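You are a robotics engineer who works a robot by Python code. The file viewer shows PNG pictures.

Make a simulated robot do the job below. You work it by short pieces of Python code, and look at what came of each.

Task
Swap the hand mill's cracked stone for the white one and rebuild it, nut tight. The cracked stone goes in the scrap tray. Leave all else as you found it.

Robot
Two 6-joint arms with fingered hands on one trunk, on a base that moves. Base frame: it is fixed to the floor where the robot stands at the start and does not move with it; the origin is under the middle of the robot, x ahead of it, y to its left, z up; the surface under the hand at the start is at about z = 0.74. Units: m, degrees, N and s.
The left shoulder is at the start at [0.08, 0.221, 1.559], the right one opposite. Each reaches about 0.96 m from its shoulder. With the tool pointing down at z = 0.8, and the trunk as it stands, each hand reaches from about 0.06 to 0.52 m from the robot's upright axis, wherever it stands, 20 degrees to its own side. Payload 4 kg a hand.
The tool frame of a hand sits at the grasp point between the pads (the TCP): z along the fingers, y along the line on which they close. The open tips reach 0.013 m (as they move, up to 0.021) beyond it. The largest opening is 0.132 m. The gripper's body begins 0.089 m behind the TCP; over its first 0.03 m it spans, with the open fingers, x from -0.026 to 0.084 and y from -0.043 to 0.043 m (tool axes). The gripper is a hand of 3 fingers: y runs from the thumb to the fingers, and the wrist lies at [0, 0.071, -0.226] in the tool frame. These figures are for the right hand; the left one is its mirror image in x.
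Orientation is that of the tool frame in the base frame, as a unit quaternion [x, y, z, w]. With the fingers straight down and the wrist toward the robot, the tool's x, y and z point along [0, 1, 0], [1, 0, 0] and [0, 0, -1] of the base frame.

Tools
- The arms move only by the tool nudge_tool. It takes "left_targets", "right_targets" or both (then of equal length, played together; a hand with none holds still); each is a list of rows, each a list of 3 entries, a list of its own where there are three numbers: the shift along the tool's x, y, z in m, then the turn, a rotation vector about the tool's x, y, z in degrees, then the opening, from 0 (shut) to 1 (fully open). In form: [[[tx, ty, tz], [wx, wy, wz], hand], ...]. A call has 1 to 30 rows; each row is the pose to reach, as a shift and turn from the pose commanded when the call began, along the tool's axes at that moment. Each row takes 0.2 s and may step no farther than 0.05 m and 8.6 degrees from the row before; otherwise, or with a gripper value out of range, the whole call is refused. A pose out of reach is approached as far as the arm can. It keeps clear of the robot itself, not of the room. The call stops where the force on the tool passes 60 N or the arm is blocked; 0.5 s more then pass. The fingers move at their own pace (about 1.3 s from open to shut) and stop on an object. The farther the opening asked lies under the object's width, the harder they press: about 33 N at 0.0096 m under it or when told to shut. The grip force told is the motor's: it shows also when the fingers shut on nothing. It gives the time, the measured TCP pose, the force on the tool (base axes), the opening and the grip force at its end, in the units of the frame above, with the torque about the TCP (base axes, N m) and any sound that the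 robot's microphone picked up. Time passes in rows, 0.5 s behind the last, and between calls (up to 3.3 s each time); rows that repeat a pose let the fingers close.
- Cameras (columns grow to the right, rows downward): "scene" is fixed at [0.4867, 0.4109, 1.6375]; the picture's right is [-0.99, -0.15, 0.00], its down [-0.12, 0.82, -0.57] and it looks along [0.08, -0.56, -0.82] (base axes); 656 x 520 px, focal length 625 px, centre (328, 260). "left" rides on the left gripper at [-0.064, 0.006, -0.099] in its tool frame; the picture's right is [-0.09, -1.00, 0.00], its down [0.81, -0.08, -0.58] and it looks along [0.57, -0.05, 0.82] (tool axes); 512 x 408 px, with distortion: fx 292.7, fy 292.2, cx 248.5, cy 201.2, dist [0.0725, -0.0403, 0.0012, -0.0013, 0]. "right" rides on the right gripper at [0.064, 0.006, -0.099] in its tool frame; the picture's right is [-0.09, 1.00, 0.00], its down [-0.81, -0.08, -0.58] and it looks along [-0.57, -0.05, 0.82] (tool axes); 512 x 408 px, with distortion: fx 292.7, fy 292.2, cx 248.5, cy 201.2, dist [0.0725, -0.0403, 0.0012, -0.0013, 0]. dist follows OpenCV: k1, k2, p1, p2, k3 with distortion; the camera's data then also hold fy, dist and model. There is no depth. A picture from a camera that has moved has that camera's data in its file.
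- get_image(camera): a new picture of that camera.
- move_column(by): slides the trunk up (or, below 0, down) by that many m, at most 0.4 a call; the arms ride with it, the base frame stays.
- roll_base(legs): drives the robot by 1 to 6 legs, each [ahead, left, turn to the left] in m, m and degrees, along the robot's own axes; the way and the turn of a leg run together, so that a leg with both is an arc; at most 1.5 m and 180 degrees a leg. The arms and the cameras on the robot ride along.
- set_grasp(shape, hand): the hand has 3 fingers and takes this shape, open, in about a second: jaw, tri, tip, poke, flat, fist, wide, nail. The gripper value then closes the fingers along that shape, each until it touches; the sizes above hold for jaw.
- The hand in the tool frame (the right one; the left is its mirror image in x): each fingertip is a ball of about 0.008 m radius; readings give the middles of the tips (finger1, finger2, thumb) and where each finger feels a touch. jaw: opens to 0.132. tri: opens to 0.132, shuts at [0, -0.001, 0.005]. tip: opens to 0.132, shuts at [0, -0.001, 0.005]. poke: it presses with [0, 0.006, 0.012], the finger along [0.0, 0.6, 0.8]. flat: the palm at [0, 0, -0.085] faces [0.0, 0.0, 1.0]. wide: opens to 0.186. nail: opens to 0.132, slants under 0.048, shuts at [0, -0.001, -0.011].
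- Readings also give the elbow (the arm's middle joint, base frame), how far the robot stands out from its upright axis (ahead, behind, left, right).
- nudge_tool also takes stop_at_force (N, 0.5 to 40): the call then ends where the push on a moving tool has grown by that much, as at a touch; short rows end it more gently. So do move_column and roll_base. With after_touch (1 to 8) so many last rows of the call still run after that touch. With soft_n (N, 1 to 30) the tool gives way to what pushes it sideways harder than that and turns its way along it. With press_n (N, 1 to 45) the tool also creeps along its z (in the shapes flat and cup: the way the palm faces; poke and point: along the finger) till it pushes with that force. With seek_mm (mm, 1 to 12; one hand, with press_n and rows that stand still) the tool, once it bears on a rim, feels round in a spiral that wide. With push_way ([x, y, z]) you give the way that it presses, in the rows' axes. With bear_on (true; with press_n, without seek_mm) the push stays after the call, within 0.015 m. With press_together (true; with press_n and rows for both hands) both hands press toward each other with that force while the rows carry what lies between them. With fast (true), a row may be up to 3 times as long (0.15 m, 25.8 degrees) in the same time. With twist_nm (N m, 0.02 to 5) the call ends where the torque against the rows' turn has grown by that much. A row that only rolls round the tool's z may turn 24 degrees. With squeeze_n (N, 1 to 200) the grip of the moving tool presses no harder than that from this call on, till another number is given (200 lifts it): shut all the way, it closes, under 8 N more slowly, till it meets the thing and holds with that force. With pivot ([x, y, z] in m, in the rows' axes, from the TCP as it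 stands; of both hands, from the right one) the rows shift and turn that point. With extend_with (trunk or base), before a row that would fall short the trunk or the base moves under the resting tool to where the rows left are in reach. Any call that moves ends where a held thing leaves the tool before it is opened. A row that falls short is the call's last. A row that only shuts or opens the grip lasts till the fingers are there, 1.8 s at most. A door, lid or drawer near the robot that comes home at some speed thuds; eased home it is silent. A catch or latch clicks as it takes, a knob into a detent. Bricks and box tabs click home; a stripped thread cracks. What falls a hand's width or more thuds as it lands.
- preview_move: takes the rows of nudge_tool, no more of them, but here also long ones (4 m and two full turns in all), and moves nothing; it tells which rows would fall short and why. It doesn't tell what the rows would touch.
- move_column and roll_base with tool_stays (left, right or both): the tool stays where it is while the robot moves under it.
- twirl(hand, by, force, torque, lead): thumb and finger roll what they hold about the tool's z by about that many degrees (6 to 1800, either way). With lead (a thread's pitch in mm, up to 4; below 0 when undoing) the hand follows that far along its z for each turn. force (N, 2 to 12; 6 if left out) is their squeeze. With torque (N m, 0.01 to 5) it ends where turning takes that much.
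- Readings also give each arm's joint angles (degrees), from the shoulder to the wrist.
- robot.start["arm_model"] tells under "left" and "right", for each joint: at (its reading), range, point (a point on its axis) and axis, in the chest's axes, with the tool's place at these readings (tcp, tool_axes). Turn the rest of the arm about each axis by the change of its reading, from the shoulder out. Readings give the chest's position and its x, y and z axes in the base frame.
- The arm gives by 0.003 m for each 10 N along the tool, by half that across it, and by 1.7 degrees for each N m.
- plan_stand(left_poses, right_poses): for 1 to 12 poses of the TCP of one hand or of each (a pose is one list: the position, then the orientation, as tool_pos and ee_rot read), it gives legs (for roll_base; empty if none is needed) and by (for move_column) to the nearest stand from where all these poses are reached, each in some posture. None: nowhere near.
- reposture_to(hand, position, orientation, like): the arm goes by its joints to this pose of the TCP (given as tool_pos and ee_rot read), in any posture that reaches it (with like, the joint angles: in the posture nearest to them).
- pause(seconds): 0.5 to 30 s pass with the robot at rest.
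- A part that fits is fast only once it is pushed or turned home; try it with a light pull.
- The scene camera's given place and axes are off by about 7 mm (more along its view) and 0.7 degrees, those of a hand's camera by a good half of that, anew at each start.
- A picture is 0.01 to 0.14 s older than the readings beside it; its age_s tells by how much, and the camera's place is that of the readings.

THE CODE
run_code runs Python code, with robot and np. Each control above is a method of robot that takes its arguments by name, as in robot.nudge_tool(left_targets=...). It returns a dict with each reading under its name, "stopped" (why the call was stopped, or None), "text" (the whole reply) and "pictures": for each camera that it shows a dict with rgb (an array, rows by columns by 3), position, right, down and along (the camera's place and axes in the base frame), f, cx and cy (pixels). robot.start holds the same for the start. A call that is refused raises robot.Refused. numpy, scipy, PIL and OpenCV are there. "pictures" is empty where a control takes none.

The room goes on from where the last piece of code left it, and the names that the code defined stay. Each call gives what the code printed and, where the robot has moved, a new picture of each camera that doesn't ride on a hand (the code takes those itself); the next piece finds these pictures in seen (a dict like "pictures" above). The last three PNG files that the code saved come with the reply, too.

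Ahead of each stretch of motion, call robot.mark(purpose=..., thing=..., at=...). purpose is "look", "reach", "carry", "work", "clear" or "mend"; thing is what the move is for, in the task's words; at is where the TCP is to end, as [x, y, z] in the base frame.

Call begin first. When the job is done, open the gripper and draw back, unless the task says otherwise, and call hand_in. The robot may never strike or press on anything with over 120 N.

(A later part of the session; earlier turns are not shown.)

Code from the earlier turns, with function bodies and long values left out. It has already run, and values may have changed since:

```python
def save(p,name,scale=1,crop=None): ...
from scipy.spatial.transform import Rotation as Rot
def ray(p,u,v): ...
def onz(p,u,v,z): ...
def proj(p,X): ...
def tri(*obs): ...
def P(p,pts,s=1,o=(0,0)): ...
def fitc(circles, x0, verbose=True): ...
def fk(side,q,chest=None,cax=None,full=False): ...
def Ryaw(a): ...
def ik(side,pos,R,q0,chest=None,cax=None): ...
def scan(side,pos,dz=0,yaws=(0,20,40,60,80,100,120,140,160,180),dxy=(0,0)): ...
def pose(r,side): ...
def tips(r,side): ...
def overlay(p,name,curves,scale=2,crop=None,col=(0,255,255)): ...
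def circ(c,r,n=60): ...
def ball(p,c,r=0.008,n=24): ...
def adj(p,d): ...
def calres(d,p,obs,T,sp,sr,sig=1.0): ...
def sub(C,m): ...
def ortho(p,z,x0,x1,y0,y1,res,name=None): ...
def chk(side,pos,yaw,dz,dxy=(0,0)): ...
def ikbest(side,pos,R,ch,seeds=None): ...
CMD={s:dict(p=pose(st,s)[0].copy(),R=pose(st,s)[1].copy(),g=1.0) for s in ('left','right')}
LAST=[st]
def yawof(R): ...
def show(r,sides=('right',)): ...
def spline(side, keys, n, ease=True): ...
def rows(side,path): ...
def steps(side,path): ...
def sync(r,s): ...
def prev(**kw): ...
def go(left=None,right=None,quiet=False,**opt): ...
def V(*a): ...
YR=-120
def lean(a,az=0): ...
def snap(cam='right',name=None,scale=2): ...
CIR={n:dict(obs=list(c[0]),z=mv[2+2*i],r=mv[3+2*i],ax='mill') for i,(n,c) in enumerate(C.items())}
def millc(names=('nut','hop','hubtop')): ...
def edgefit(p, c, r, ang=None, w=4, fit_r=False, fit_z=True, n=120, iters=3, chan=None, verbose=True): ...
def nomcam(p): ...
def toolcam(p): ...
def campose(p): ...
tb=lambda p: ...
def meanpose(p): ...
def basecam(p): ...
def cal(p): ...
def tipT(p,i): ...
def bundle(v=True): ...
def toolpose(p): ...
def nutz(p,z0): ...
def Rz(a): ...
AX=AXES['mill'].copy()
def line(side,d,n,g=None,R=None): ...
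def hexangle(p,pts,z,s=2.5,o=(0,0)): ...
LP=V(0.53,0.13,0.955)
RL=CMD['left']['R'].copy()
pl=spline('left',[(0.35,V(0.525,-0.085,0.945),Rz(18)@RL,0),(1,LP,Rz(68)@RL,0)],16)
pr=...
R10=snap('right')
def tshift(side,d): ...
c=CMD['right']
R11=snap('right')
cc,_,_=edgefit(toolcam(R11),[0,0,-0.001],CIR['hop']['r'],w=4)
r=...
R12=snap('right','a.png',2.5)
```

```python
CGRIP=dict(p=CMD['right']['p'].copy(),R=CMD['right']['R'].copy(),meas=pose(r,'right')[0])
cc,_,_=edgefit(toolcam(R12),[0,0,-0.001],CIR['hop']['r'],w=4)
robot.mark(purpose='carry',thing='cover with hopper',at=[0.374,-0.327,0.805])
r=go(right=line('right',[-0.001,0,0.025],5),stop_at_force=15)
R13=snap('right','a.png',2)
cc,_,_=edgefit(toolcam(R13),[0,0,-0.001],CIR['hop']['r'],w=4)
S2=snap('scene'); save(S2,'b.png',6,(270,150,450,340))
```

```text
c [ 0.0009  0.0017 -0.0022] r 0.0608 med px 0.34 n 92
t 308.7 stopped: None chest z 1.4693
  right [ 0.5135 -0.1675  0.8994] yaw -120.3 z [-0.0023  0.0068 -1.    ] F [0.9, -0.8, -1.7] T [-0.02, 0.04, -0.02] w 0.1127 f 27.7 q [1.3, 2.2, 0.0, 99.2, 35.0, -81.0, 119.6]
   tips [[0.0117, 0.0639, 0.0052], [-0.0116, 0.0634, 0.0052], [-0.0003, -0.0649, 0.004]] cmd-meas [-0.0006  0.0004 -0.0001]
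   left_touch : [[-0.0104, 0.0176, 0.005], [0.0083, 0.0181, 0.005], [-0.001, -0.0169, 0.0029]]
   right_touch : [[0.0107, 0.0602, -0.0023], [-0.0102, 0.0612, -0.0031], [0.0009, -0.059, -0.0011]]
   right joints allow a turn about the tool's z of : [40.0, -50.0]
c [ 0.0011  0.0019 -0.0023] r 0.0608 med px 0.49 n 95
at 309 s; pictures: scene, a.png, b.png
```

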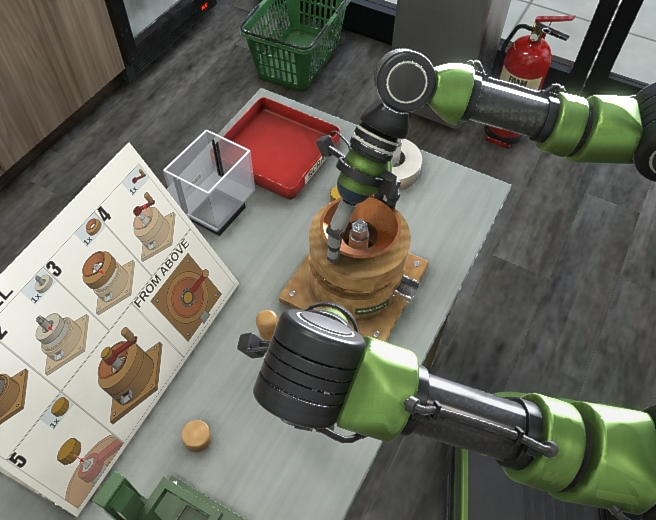

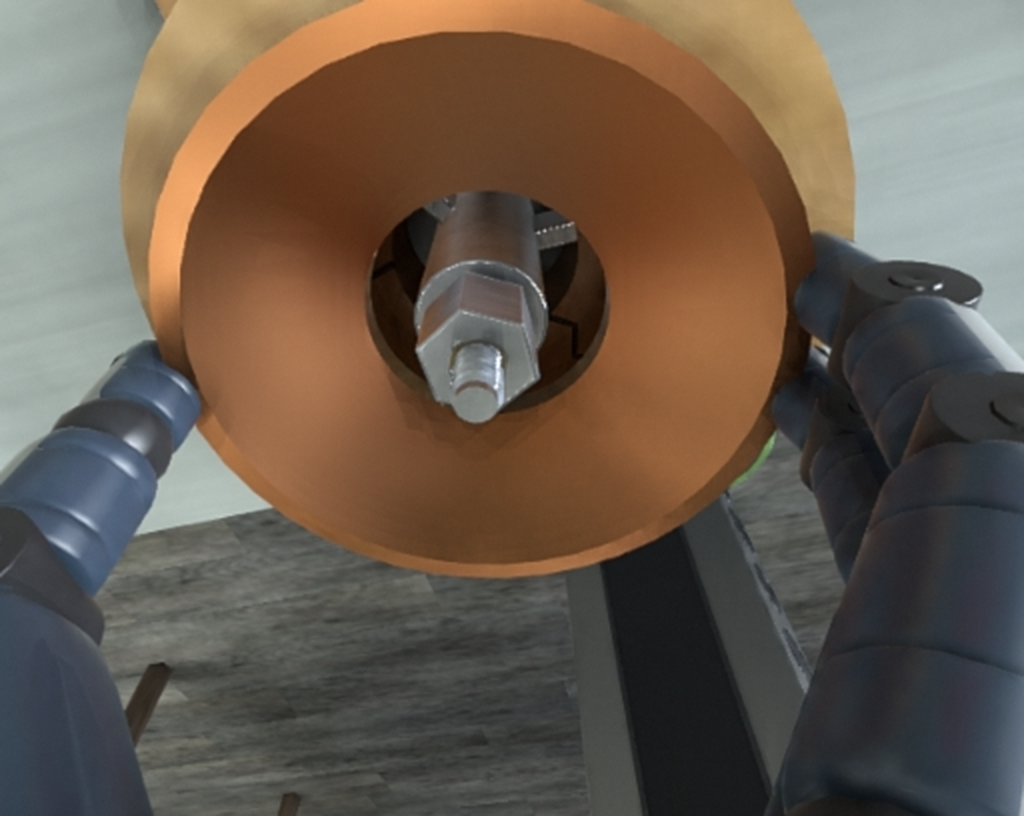

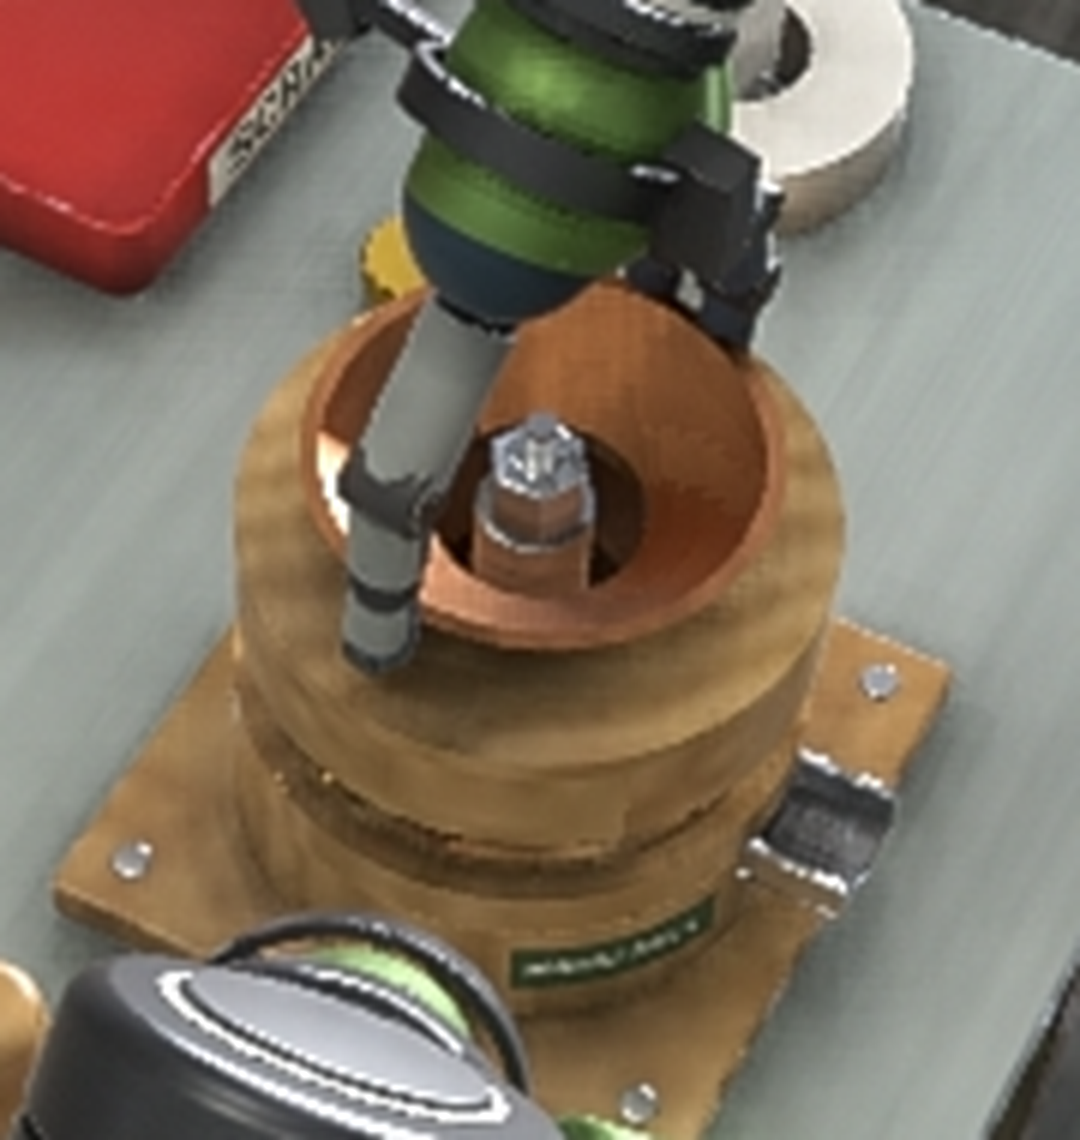

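```python
def zon(p,u,w,ax,r,near=True):
    o,d=ray(p,u,w); a=d[:2]@d[:2]; b=2*(o[:2]-ax)@d[:2]; cq=(o[:2]-ax)@(o[:2]-ax)-r*r
    t=(-b-(1 if near else -1)*np.sqrt(b*b-4*a*cq))/(2*a); return o+t*d
for u,w in [(540,765),(540,845),(540,897)]: print(zon(cal(S2),270+u/6,150+w/6,AX,0.0777))
COV=V(0.376,-0.328)
c=CMD['right'];p0=c['p']
pr=spline('right',[(0.2,p0+[0,0,0.05],c['R'],0.7),(0.36,p0+[-0.002,-0.002,0.095],c['R'],0.7),(0.52,V(0.46,-0.23,1.0),c['R'],0.7),(0.68,V(0.392,-0.308,0.965),c['R'],0.7),(0.82,V(*COV,0.88),c['R'],0.7),(1,V(*COV,0.812),c['R'],0.7)],24)
prev(right=pr)
for p,R,g in pr: print(p,'dist %.3f bottom %.3f'%(np.linalg.norm(p[:2]-AX),p[2]-0.062))
```

```text
[ 0.5038 -0.0913  0.8772]
[ 0.5019 -0.0915  0.8406]
[ 0.5006 -0.0917  0.8155]
right steps (np.float64(0.040461055825936634), np.float64(0.0))
every row is in reach
right fingertips at the last pose, as now bent (base frame): [[0.355, -0.389, 0.807], [0.335, -0.377, 0.807], [0.41, -0.272, 0.808]]
[ 0.5129 -0.1671  0.9048] dist 0.001 bottom 0.843
[ 0.5129 -0.1671  0.9115] dist 0.001 bottom 0.850
[ 0.5129 -0.1671  0.9195] dist 0.001 bottom 0.857
[ 0.5129 -0.1671  0.9286] dist 0.001 bottom 0.867
[ 0.5129 -0.1671  0.9389] dist 0.001 bottom 0.877
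[ 0.5129 -0.1671  0.9501] dist 0.001 bottom 0.888
[ 0.5127 -0.1673  0.9648] dist 0.001 bottom 0.903
[ 0.5121 -0.1678  0.9812] dist 0.001 bottom 0.919
[ 0.5112 -0.1687  0.9928] dist 0.002 bottom 0.931
[ 0.506  -0.1749  0.9964] dist 0.010 bottom 0.934
[ 0.4891 -0.1952  0.9987] dist 0.036 bottom 0.937
[ 0.4677 -0.2209  0.9999] dist 0.070 bottom 0.938
[ 0.4464 -0.2458  0.998 ] dist 0.102 bottom 0.936
[ 0.4205 -0.2752  0.9881] dist 0.142 bottom 0.926
[ 0.3987 -0.3001  0.9733] dist 0.175 bottom 0.911
[ 0.3879 -0.3131  0.9548] dist 0.192 bottom 0.893
[ 0.3807 -0.322   0.9241] dist 0.203 bottom 0.862
[ 0.3766 -0.3272  0.8927] dist 0.210 bottom 0.831
[ 0.376  -0.328   0.8708] dist 0.211 bottom 0.809
[ 0.376  -0.328   0.8533] dist 0.211 bottom 0.791
[ 0.376  -0.328   0.8387] dist 0.211 bottom 0.777
[ 0.376  -0.328   0.8271] dist 0.211 bottom 0.765
[ 0.376  -0.328   0.8183] dist 0.211 bottom 0.756
[ 0.376 -0.328  0.812] dist 0.211 bottom 0.750
at 309 s; pictures: scene
```

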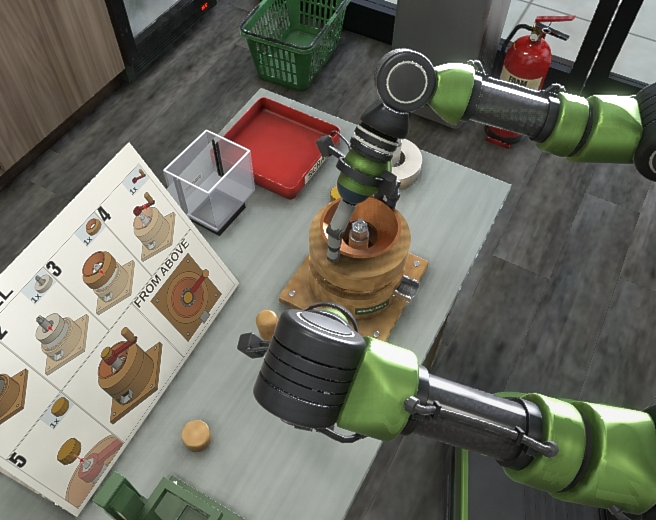

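```python
r=go(right=pr)
S3=snap('scene')
if not r['stopped'] and np.linalg.norm(r['right_contact_force'])<5:
    r=go(right=line('right',[0,0,-0.018],6),stop_at_force=3)
R14=snap('right','a.png',2); save(S3,'b.png',6,(270,110,520,350))
```

```text
t 314.0 stopped: None chest z 1.4693
  right [ 0.3757 -0.3279  0.814 ] yaw -120.0 z [ 0.0016  0.0058 -1.    ] F [0.4, 0.5, -1.7] T [-0.03, 0.01, 0.02] w 0.1126 f 28.0 q [33.3, -10.6, 0.0, 98.0, 40.3, -90.0, 85.9]
   tips [[0.0117, 0.0639, 0.0052], [-0.0116, 0.0634, 0.0052], [-0.0003, -0.0649, 0.004]] cmd-meas [ 0.0003 -0.0001 -0.002 ]
   left_touch : [[-0.0099, 0.0169, 0.0049], [0.0084, 0.018, 0.0048], [-0.0008, -0.0182, 0.0034]]
   right_touch : [[0.0108, 0.0602, -0.0029], [-0.0106, 0.0611, -0.0035], [0.0012, -0.0589, 0.0005]]
   right joints allow a turn about the tool's z of : [70.0, -40.0]
t 315.7 stopped: stopped in row 6 (right hand): the force on the tool changed by as much as was asked; the commanded pose now lies on the row's line, as far along as the tool got chest z 1.4692
  right [ 0.3774 -0.3282  0.8012] yaw -120.0 z [ 0.0031  0.0116 -0.9999] F [0.2, 0.7, 0.0] T [0.14, -0.09, 0.01] w 0.1127 f 28.3 q [33.3, -10.1, 0.0, 95.3, 40.6, -88.4, 84.4]
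   tips [[0.0117, 0.0639, 0.0052], [-0.0116, 0.0634, 0.0052], [-0.0003, -0.0649, 0.004]] cmd-meas [0. 0. 0.]
   left_touch : [[-0.0099, 0.0178, 0.0036], [0.0079, 0.0174, 0.0046], [-0.001, -0.0183, 0.0037]]
   right_touch : [[0.0106, 0.0605, -0.0034], [-0.0106, 0.0616, -0.0037], [0.0012, -0.059, -0.0009]]
   right joints allow a turn about the tool's z of : [70.0, -50.0]
   stopped in row 6 (right hand) : the force on the tool changed by as much as was asked; the commanded pose now lies on the row's line, as far along as the tool got
at 316 s; pictures: scene, a.png, b.png
```

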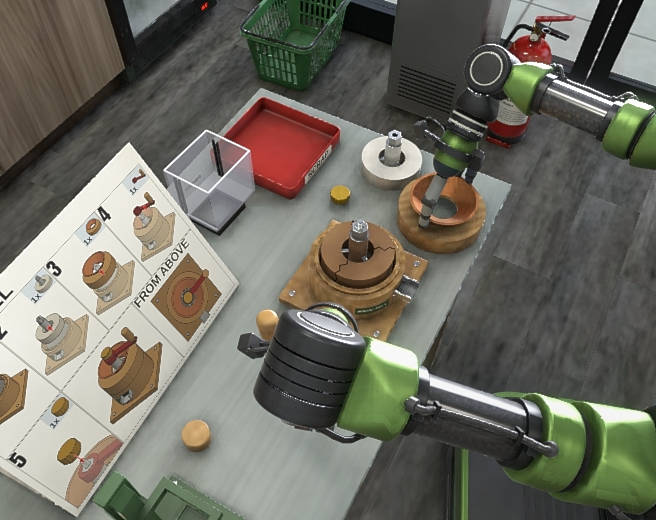

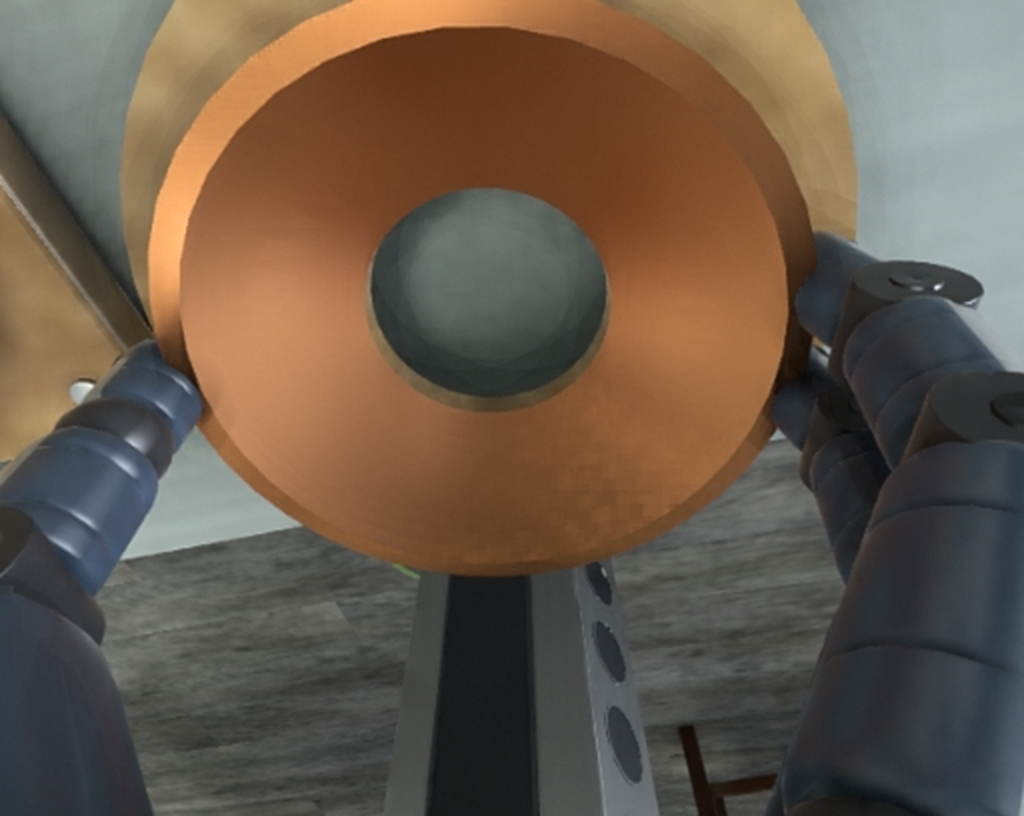

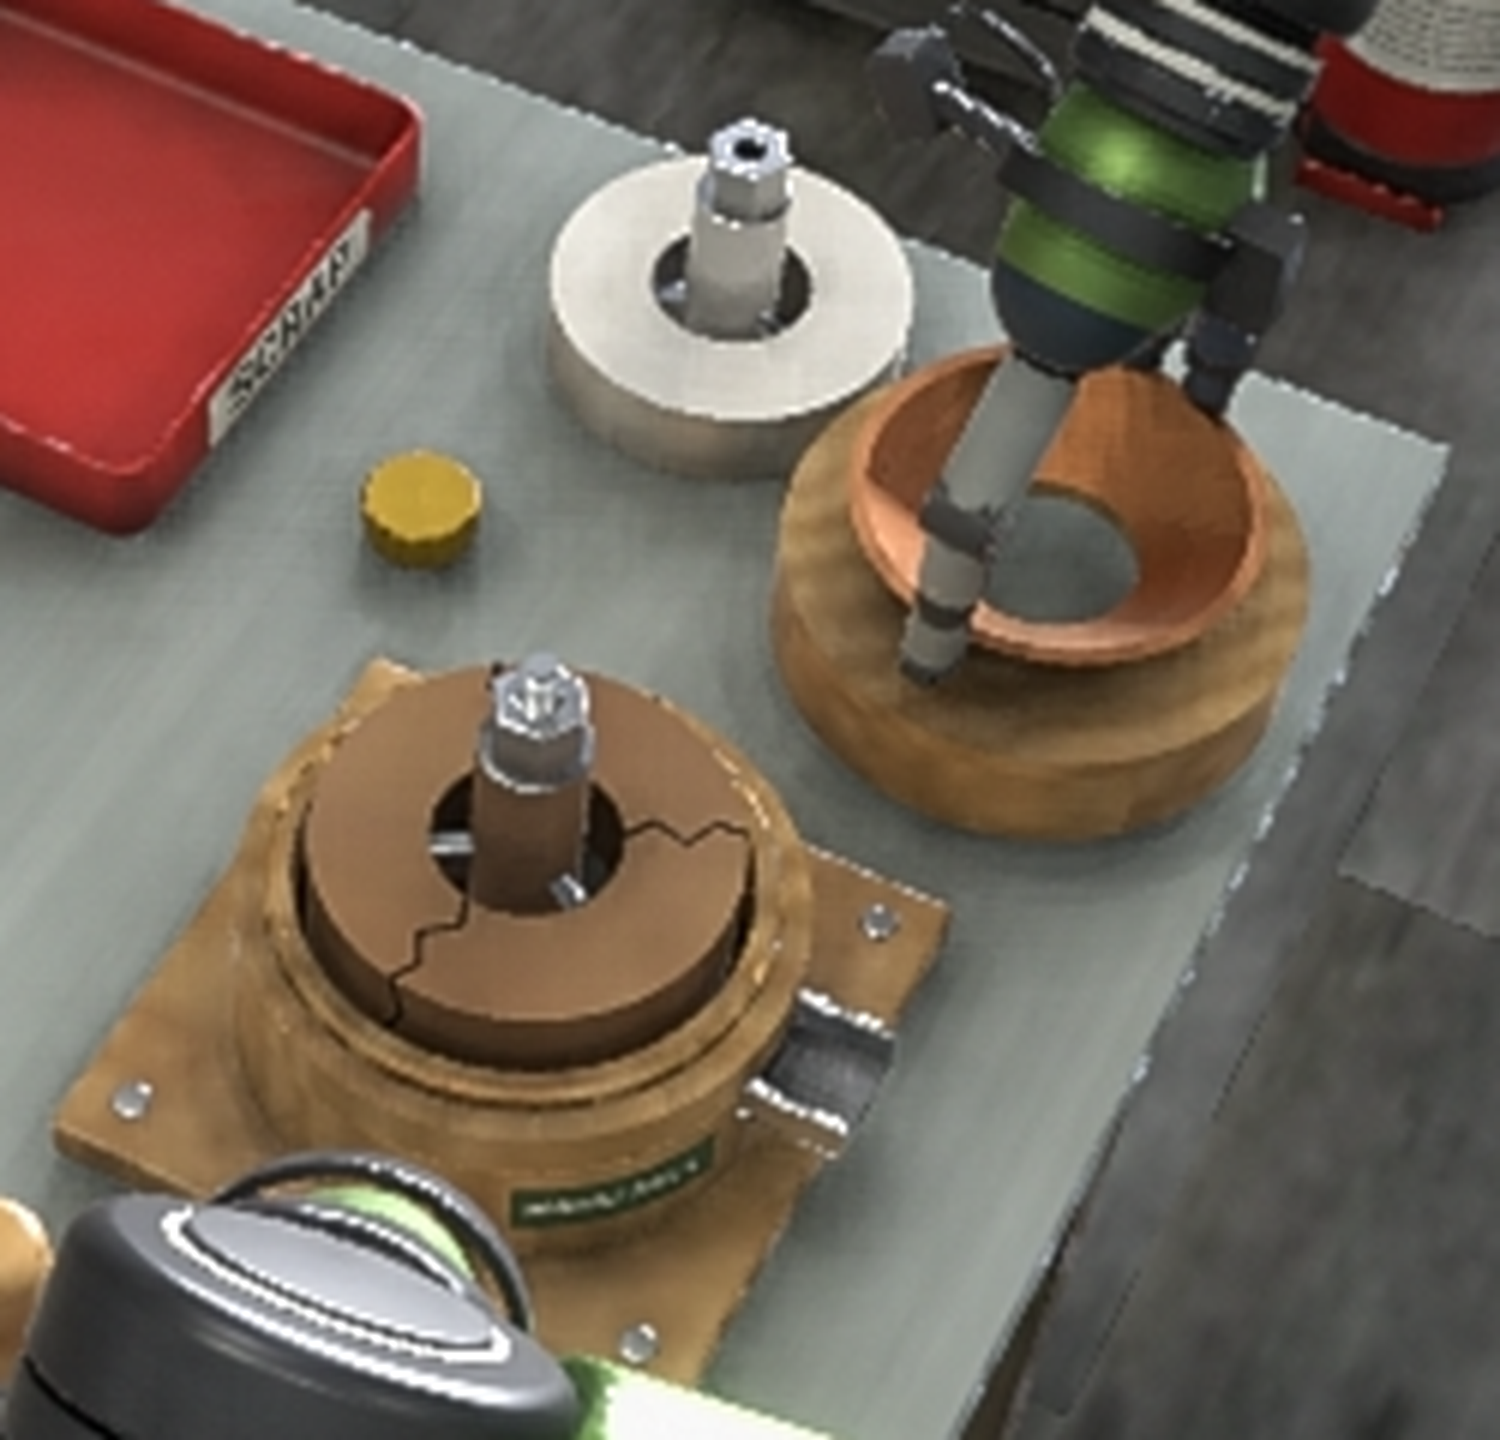

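```python
c=CMD['right']; c['R']=Ryaw(YR); COVP=c['p'].copy()
robot.mark(purpose='reach',thing='cracked stone',at=[AX[0],AX[1],0.873])
pr=[(c['p']+[0,0,-0.0005],c['R'],1.0)]*2
c0=dict(c); c['g']=1.0
pr+=spline('right',[(0.25,COVP+[0,0,0.04],Ryaw(YR),1.0),(0.5,V(0.405,-0.295,0.92),Ryaw(YR),0.75),(0.75,V(0.475,-0.213,0.95),Ryaw(YR),0.5),(1,V(*AX,0.925),Ryaw(YR),0.38)],17)
for p,R,g in pr:
    th=p+R@[0,-(0.009+0.066*g),0.005]; print(p,'thumb r %.3f z %.3f'%(np.linalg.norm(th[:2]-AX),th[2]-0.008))
print(steps('right',pr))
r=go(right=pr)
R15=snap('right'); overlay(cal(R15),'a.png',millc(('sptop',))+[circ([*AX,0.842],0.058),circ([*AX,0.883],0.015)],2.5)
```

```text
[ 0.3774 -0.3282  0.8007] thumb r 0.137 z 0.788
[ 0.3774 -0.3282  0.8007] thumb r 0.137 z 0.788
[ 0.3774 -0.3282  0.8045] thumb r 0.137 z 0.792
[ 0.3774 -0.3282  0.8099] thumb r 0.137 z 0.797
[ 0.3774 -0.3282  0.8179] thumb r 0.137 z 0.805
[ 0.3774 -0.3282  0.8285] thumb r 0.137 z 0.815
[ 0.3774 -0.3282  0.8415] thumb r 0.137 z 0.828
[ 0.3804 -0.3246  0.8613] thumb r 0.134 z 0.848
[ 0.3883 -0.3151  0.8876] thumb r 0.127 z 0.875
[ 0.3992 -0.302   0.9117] thumb r 0.116 z 0.899
[ 0.4124 -0.2862  0.9264] thumb r 0.101 z 0.913
[ 0.4337 -0.2612  0.9383] thumb r 0.073 z 0.925
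[ 0.4568 -0.2342  0.9468] thumb r 0.043 z 0.934
[ 0.4747 -0.2133  0.95  ] thumb r 0.020 z 0.937
[ 0.4869 -0.1991  0.9486] thumb r 0.008 z 0.936
[ 0.4969 -0.1875  0.9445] thumb r 0.013 z 0.931
[ 0.5046 -0.1786  0.9385] thumb r 0.023 z 0.926
[ 0.51   -0.1724  0.9317] thumb r 0.029 z 0.919
[ 0.5135 -0.1684  0.925 ] thumb r 0.034 z 0.912
(np.float64(0.03662135487914353), np.float64(0.0))
t 320.9 stopped: None chest z 1.4693
  right [ 0.5131 -0.1679  0.9257] yaw -120.3 z [ 0.0016  0.0058 -1.    ] F [-0.2, -1.2, 0.3] T [0.01, -0.02, 0.01] w 0.0495 f 0.0 q [1.2, 2.6, 0.0, 103.1, 34.6, -84.6, 122.2]
   tips [[0.0116, 0.0324, 0.0061], [-0.0122, 0.0326, 0.006], [0.0002, -0.0342, 0.0037]] cmd-meas [ 0.0004 -0.0005 -0.0007]
   left_touch : [[-0.0093, 0.0168, 0.0045], [0.0078, 0.0183, 0.0049], [-0.0008, -0.0172, 0.0042]]
   right joints allow a turn about the tool's z of : [40.0, -50.0]
at 321 s; pictures: scene, a.png
```

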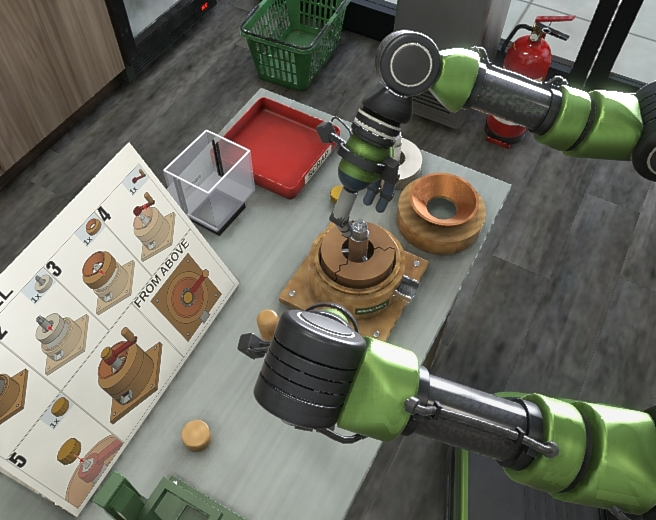

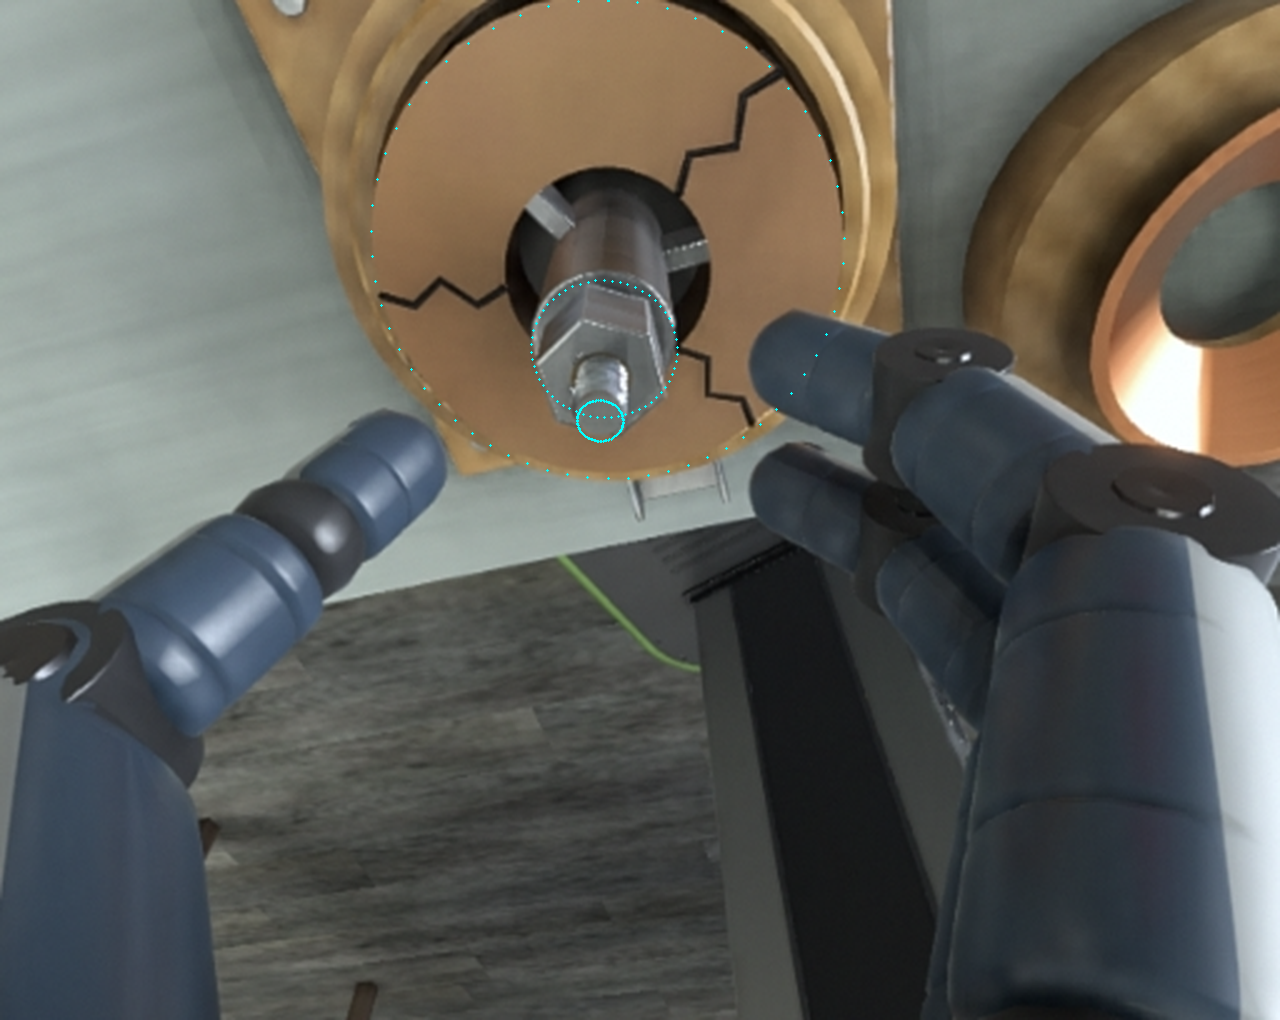

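```python
q=toolcam(R15)
cs,_,_=edgefit(q,[0,0,0.084],0.058,w=4,ang=[(-80,80)],fit_z=False,chan=(1,1,1))
cs,_,_=edgefit(q,[0,0,0.084],0.0257,w=4,ang=[(-100,100)],fit_z=True)
X=onz(q,601/2.5,420/2.5,0.9255-0.9119); print('spindle top in tool',X)
print('tilts',[np.round(campose(p)[1][:,2],4) for p in (R10,R11,R12,R13,R15)])
c=CMD['right']
r=go(right=spline('right',[(1,V(AX[0]-0.0005,AX[1]-0.0005,0.8725),Ryaw(YR),0.33)],6))
R16=snap('right'); q=toolcam(R16)
cs,_,_=edgefit(q,[0,0,0.031],0.058,w=4,ang=[(-80,80)],fit_z=False,chan=(1,1,1))
overlay(q,'a.png',[circ([0,0,0.031],0.058),circ([0,0,-0.010],0.015),circ([0,0,-0.039],0.004)],2.5)
```

```text
c [0.0013 0.0004 0.084 ] r 0.0580 med px 0.31 n 43
c [0.0018 0.0003 0.0855] r 0.0257 med px 0.24 n 67
spindle top in tool [0.0008 0.0002 0.0136]
tilts [array([-0.0013,  0.0049, -1.    ]), array([-0.0009,  0.0065, -1.    ]), array([ 0.0006,  0.0082, -1.    ]), array([-0.0007,  0.0046, -1.    ]), array([-0.0008,  0.0056, -1.    ])]
t 322.6 stopped: None chest z 1.4693
  right [ 0.513  -0.1693  0.8735] yaw -120.3 z [ 0.0021  0.0077 -1.    ] F [0.1, -0.8, -0.8] T [0.0, 0.01, 0.0] w 0.0437 f 0.1 q [1.5, 1.8, 0.0, 95.2, 35.5, -77.6, 116.9]
   tips [[0.012, 0.0282, 0.0048], [-0.0119, 0.03, 0.0049], [0.0007, -0.0312, 0.0041]] cmd-meas [-0.      0.0004 -0.001 ]
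   left_touch : [[-0.0106, 0.0168, 0.0038], [0.0076, 0.0181, 0.0052], [-0.0014, -0.0169, 0.0039]]
   right joints allow a turn about the tool's z of : [40.0, -60.0]
c [ 0.0011 -0.0012  0.031 ] r 0.0580 med px 0.59 n 43
at 323 s; pictures: scene, a.png
```

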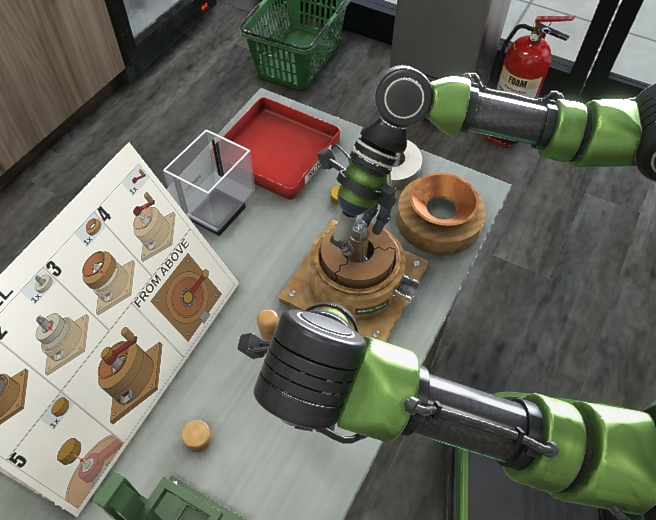

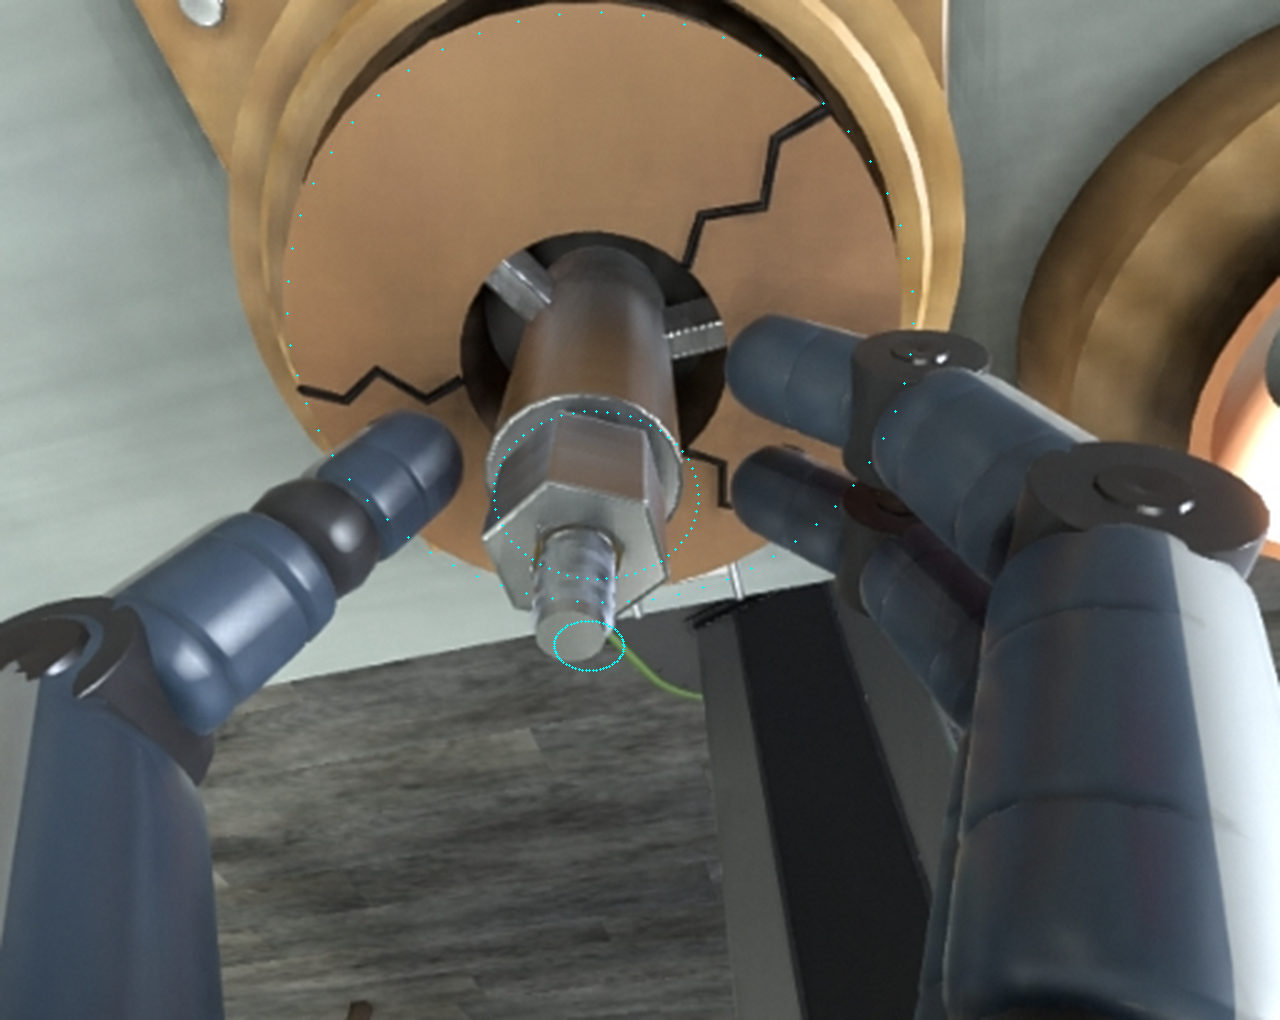

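```python
c=CMD['right']
c['R']=Rot.from_matrix([meanpose(p)[1] for p in (R10,R11,R15,R16)]).mean().as_matrix(); print(c['R'][:,2],yawof(c['R']))
pg=c['p']+tshift('right',[0.0008,-0.0018,0])
r=go(right=[(pg,Ryaw(YR),0.25),(pg,Ryaw(YR),0.0),(pg,Ryaw(YR),0.0)],squeeze_n=40)
R17=snap('right'); q=toolcam(R17); SGRIP=dict(p=pg.copy(),meas=meanpose(R17)[0]); print(SGRIP)
overlay(q,'a.png',[circ([0,0,0.031],0.058),circ([0,0,-0.010],0.015),circ([0,0,-0.039],0.004)],2.5)
```

```text
[ 0.0004  0.006  -1.    ] -120.16687635792005
t 324.4 stopped: None chest z 1.4692
  right [ 0.5141 -0.167   0.8731] yaw -120.0 z [ 0.0009 -0.0044 -1.    ] F [0.7, 0.4, -0.2] T [-0.06, 0.02, 0.04] w 0.0226 f 25.7 q [1.0, 2.1, 0.0, 95.0, 34.9, -77.4, 117.3]
   tips [[0.0124, 0.0178, 0.0049], [-0.0121, 0.0164, 0.004], [-0.0001, -0.0196, 0.0025]] cmd-meas [ 0.0005 -0.0007 -0.0006]
   left_mean force : [-0.08, -0.24, -0.9]
   left_touch : [[-0.0095, 0.0168, 0.0037], [0.0085, 0.018, 0.0054], [-0.0011, -0.0171, 0.0044]]
   right_mean force : [0.11, 0.64, 0.13]
   right_touch : [[0.0073, 0.0136, 0.0052], [-0.0077, 0.013, 0.0042], [0.0013, -0.0131, 0.003]]
   right joints allow a turn about the tool's z of : [40.0, -60.0]
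{'p': array([ 0.5146, -0.1677,  0.8725]), 'meas': array([ 0.5138, -0.1675,  0.8732])}
at 324 s; pictures: scene, a.png
```

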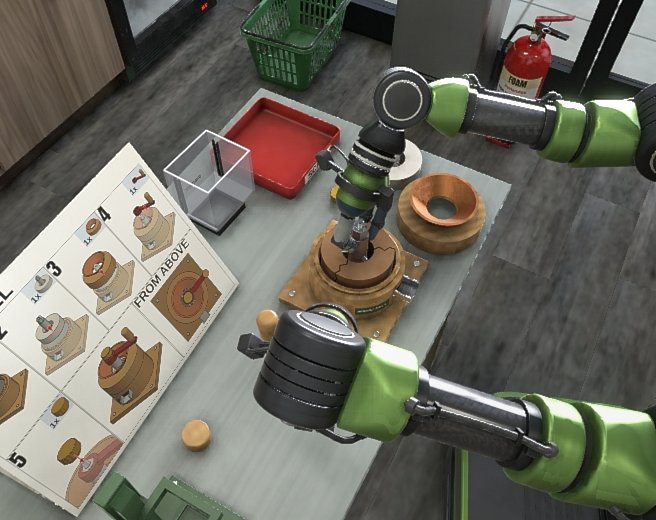

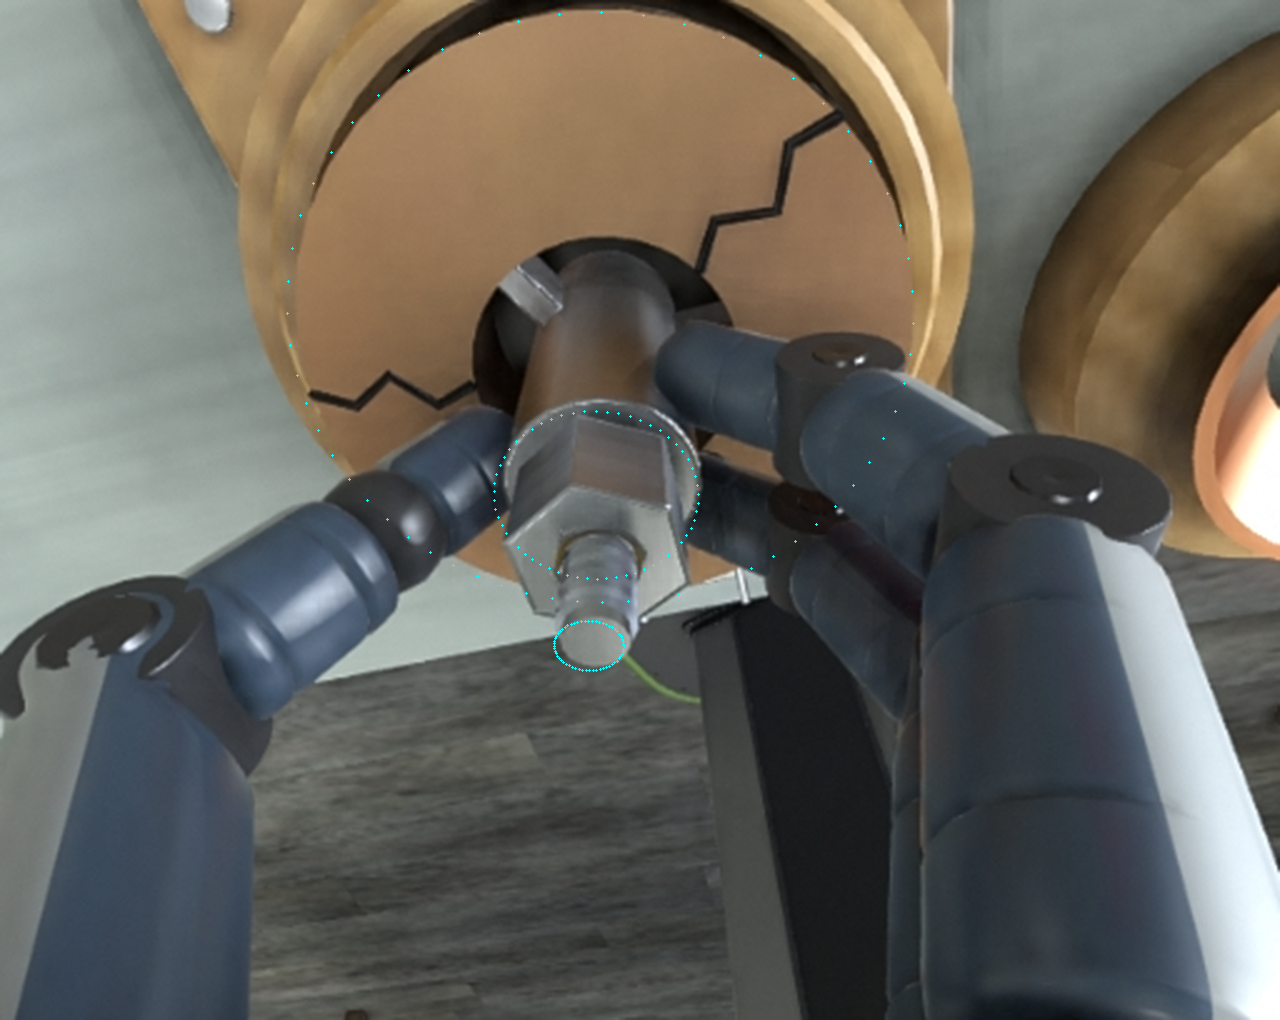

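```python
robot.mark(purpose='carry',thing='cracked stone',at=[0.692,-0.448,0.805])
r=go(right=line('right',[0,0,0.112],10),stop_at_force=20)
R18=snap('right'); q=toolcam(R18); print(meanpose(R18)[0],meanpose(R18)[1][:,2])
overlay(q,'a.png',[circ([0,0,0.031],0.058),circ([0,0,-0.010],0.015)],2.5)
S4=snap('scene'); save(S4,'b.png',6,(270,130,450,340))
```

```text
t 329.5 stopped: None chest z 1.4686
  right [ 0.5142 -0.1686  0.9866] yaw -120.2 z [ 0.0033 -0.003  -1.    ] F [-0.5, 0.3, -8.8] T [0.02, 0.0, -0.03] w 0.0218 f 33.2 q [1.0, 4.9, 0.0, 110.9, 34.0, -92.8, 127.8]
   tips [[0.0123, 0.0171, 0.0046], [-0.0118, 0.0155, 0.0043], [0.0003, -0.018, 0.0023]] cmd-meas [ 0.0004  0.0009 -0.0021]
   left_touch : [[-0.01, 0.0176, 0.0046], [0.0079, 0.018, 0.0049], [-0.001, -0.0172, 0.004]]
   right_touch : [[0.0085, 0.0139, 0.0054], [-0.008, 0.0137, 0.004], [-0.0001, -0.0119, 0.0029]]
   right joints allow a turn about the tool's z of : [40.0, -40.0]
[ 0.5133 -0.169   0.9867] [ 0.0005 -0.0028 -1.    ]
at 329 s; pictures: scene, a.png, b.png
```

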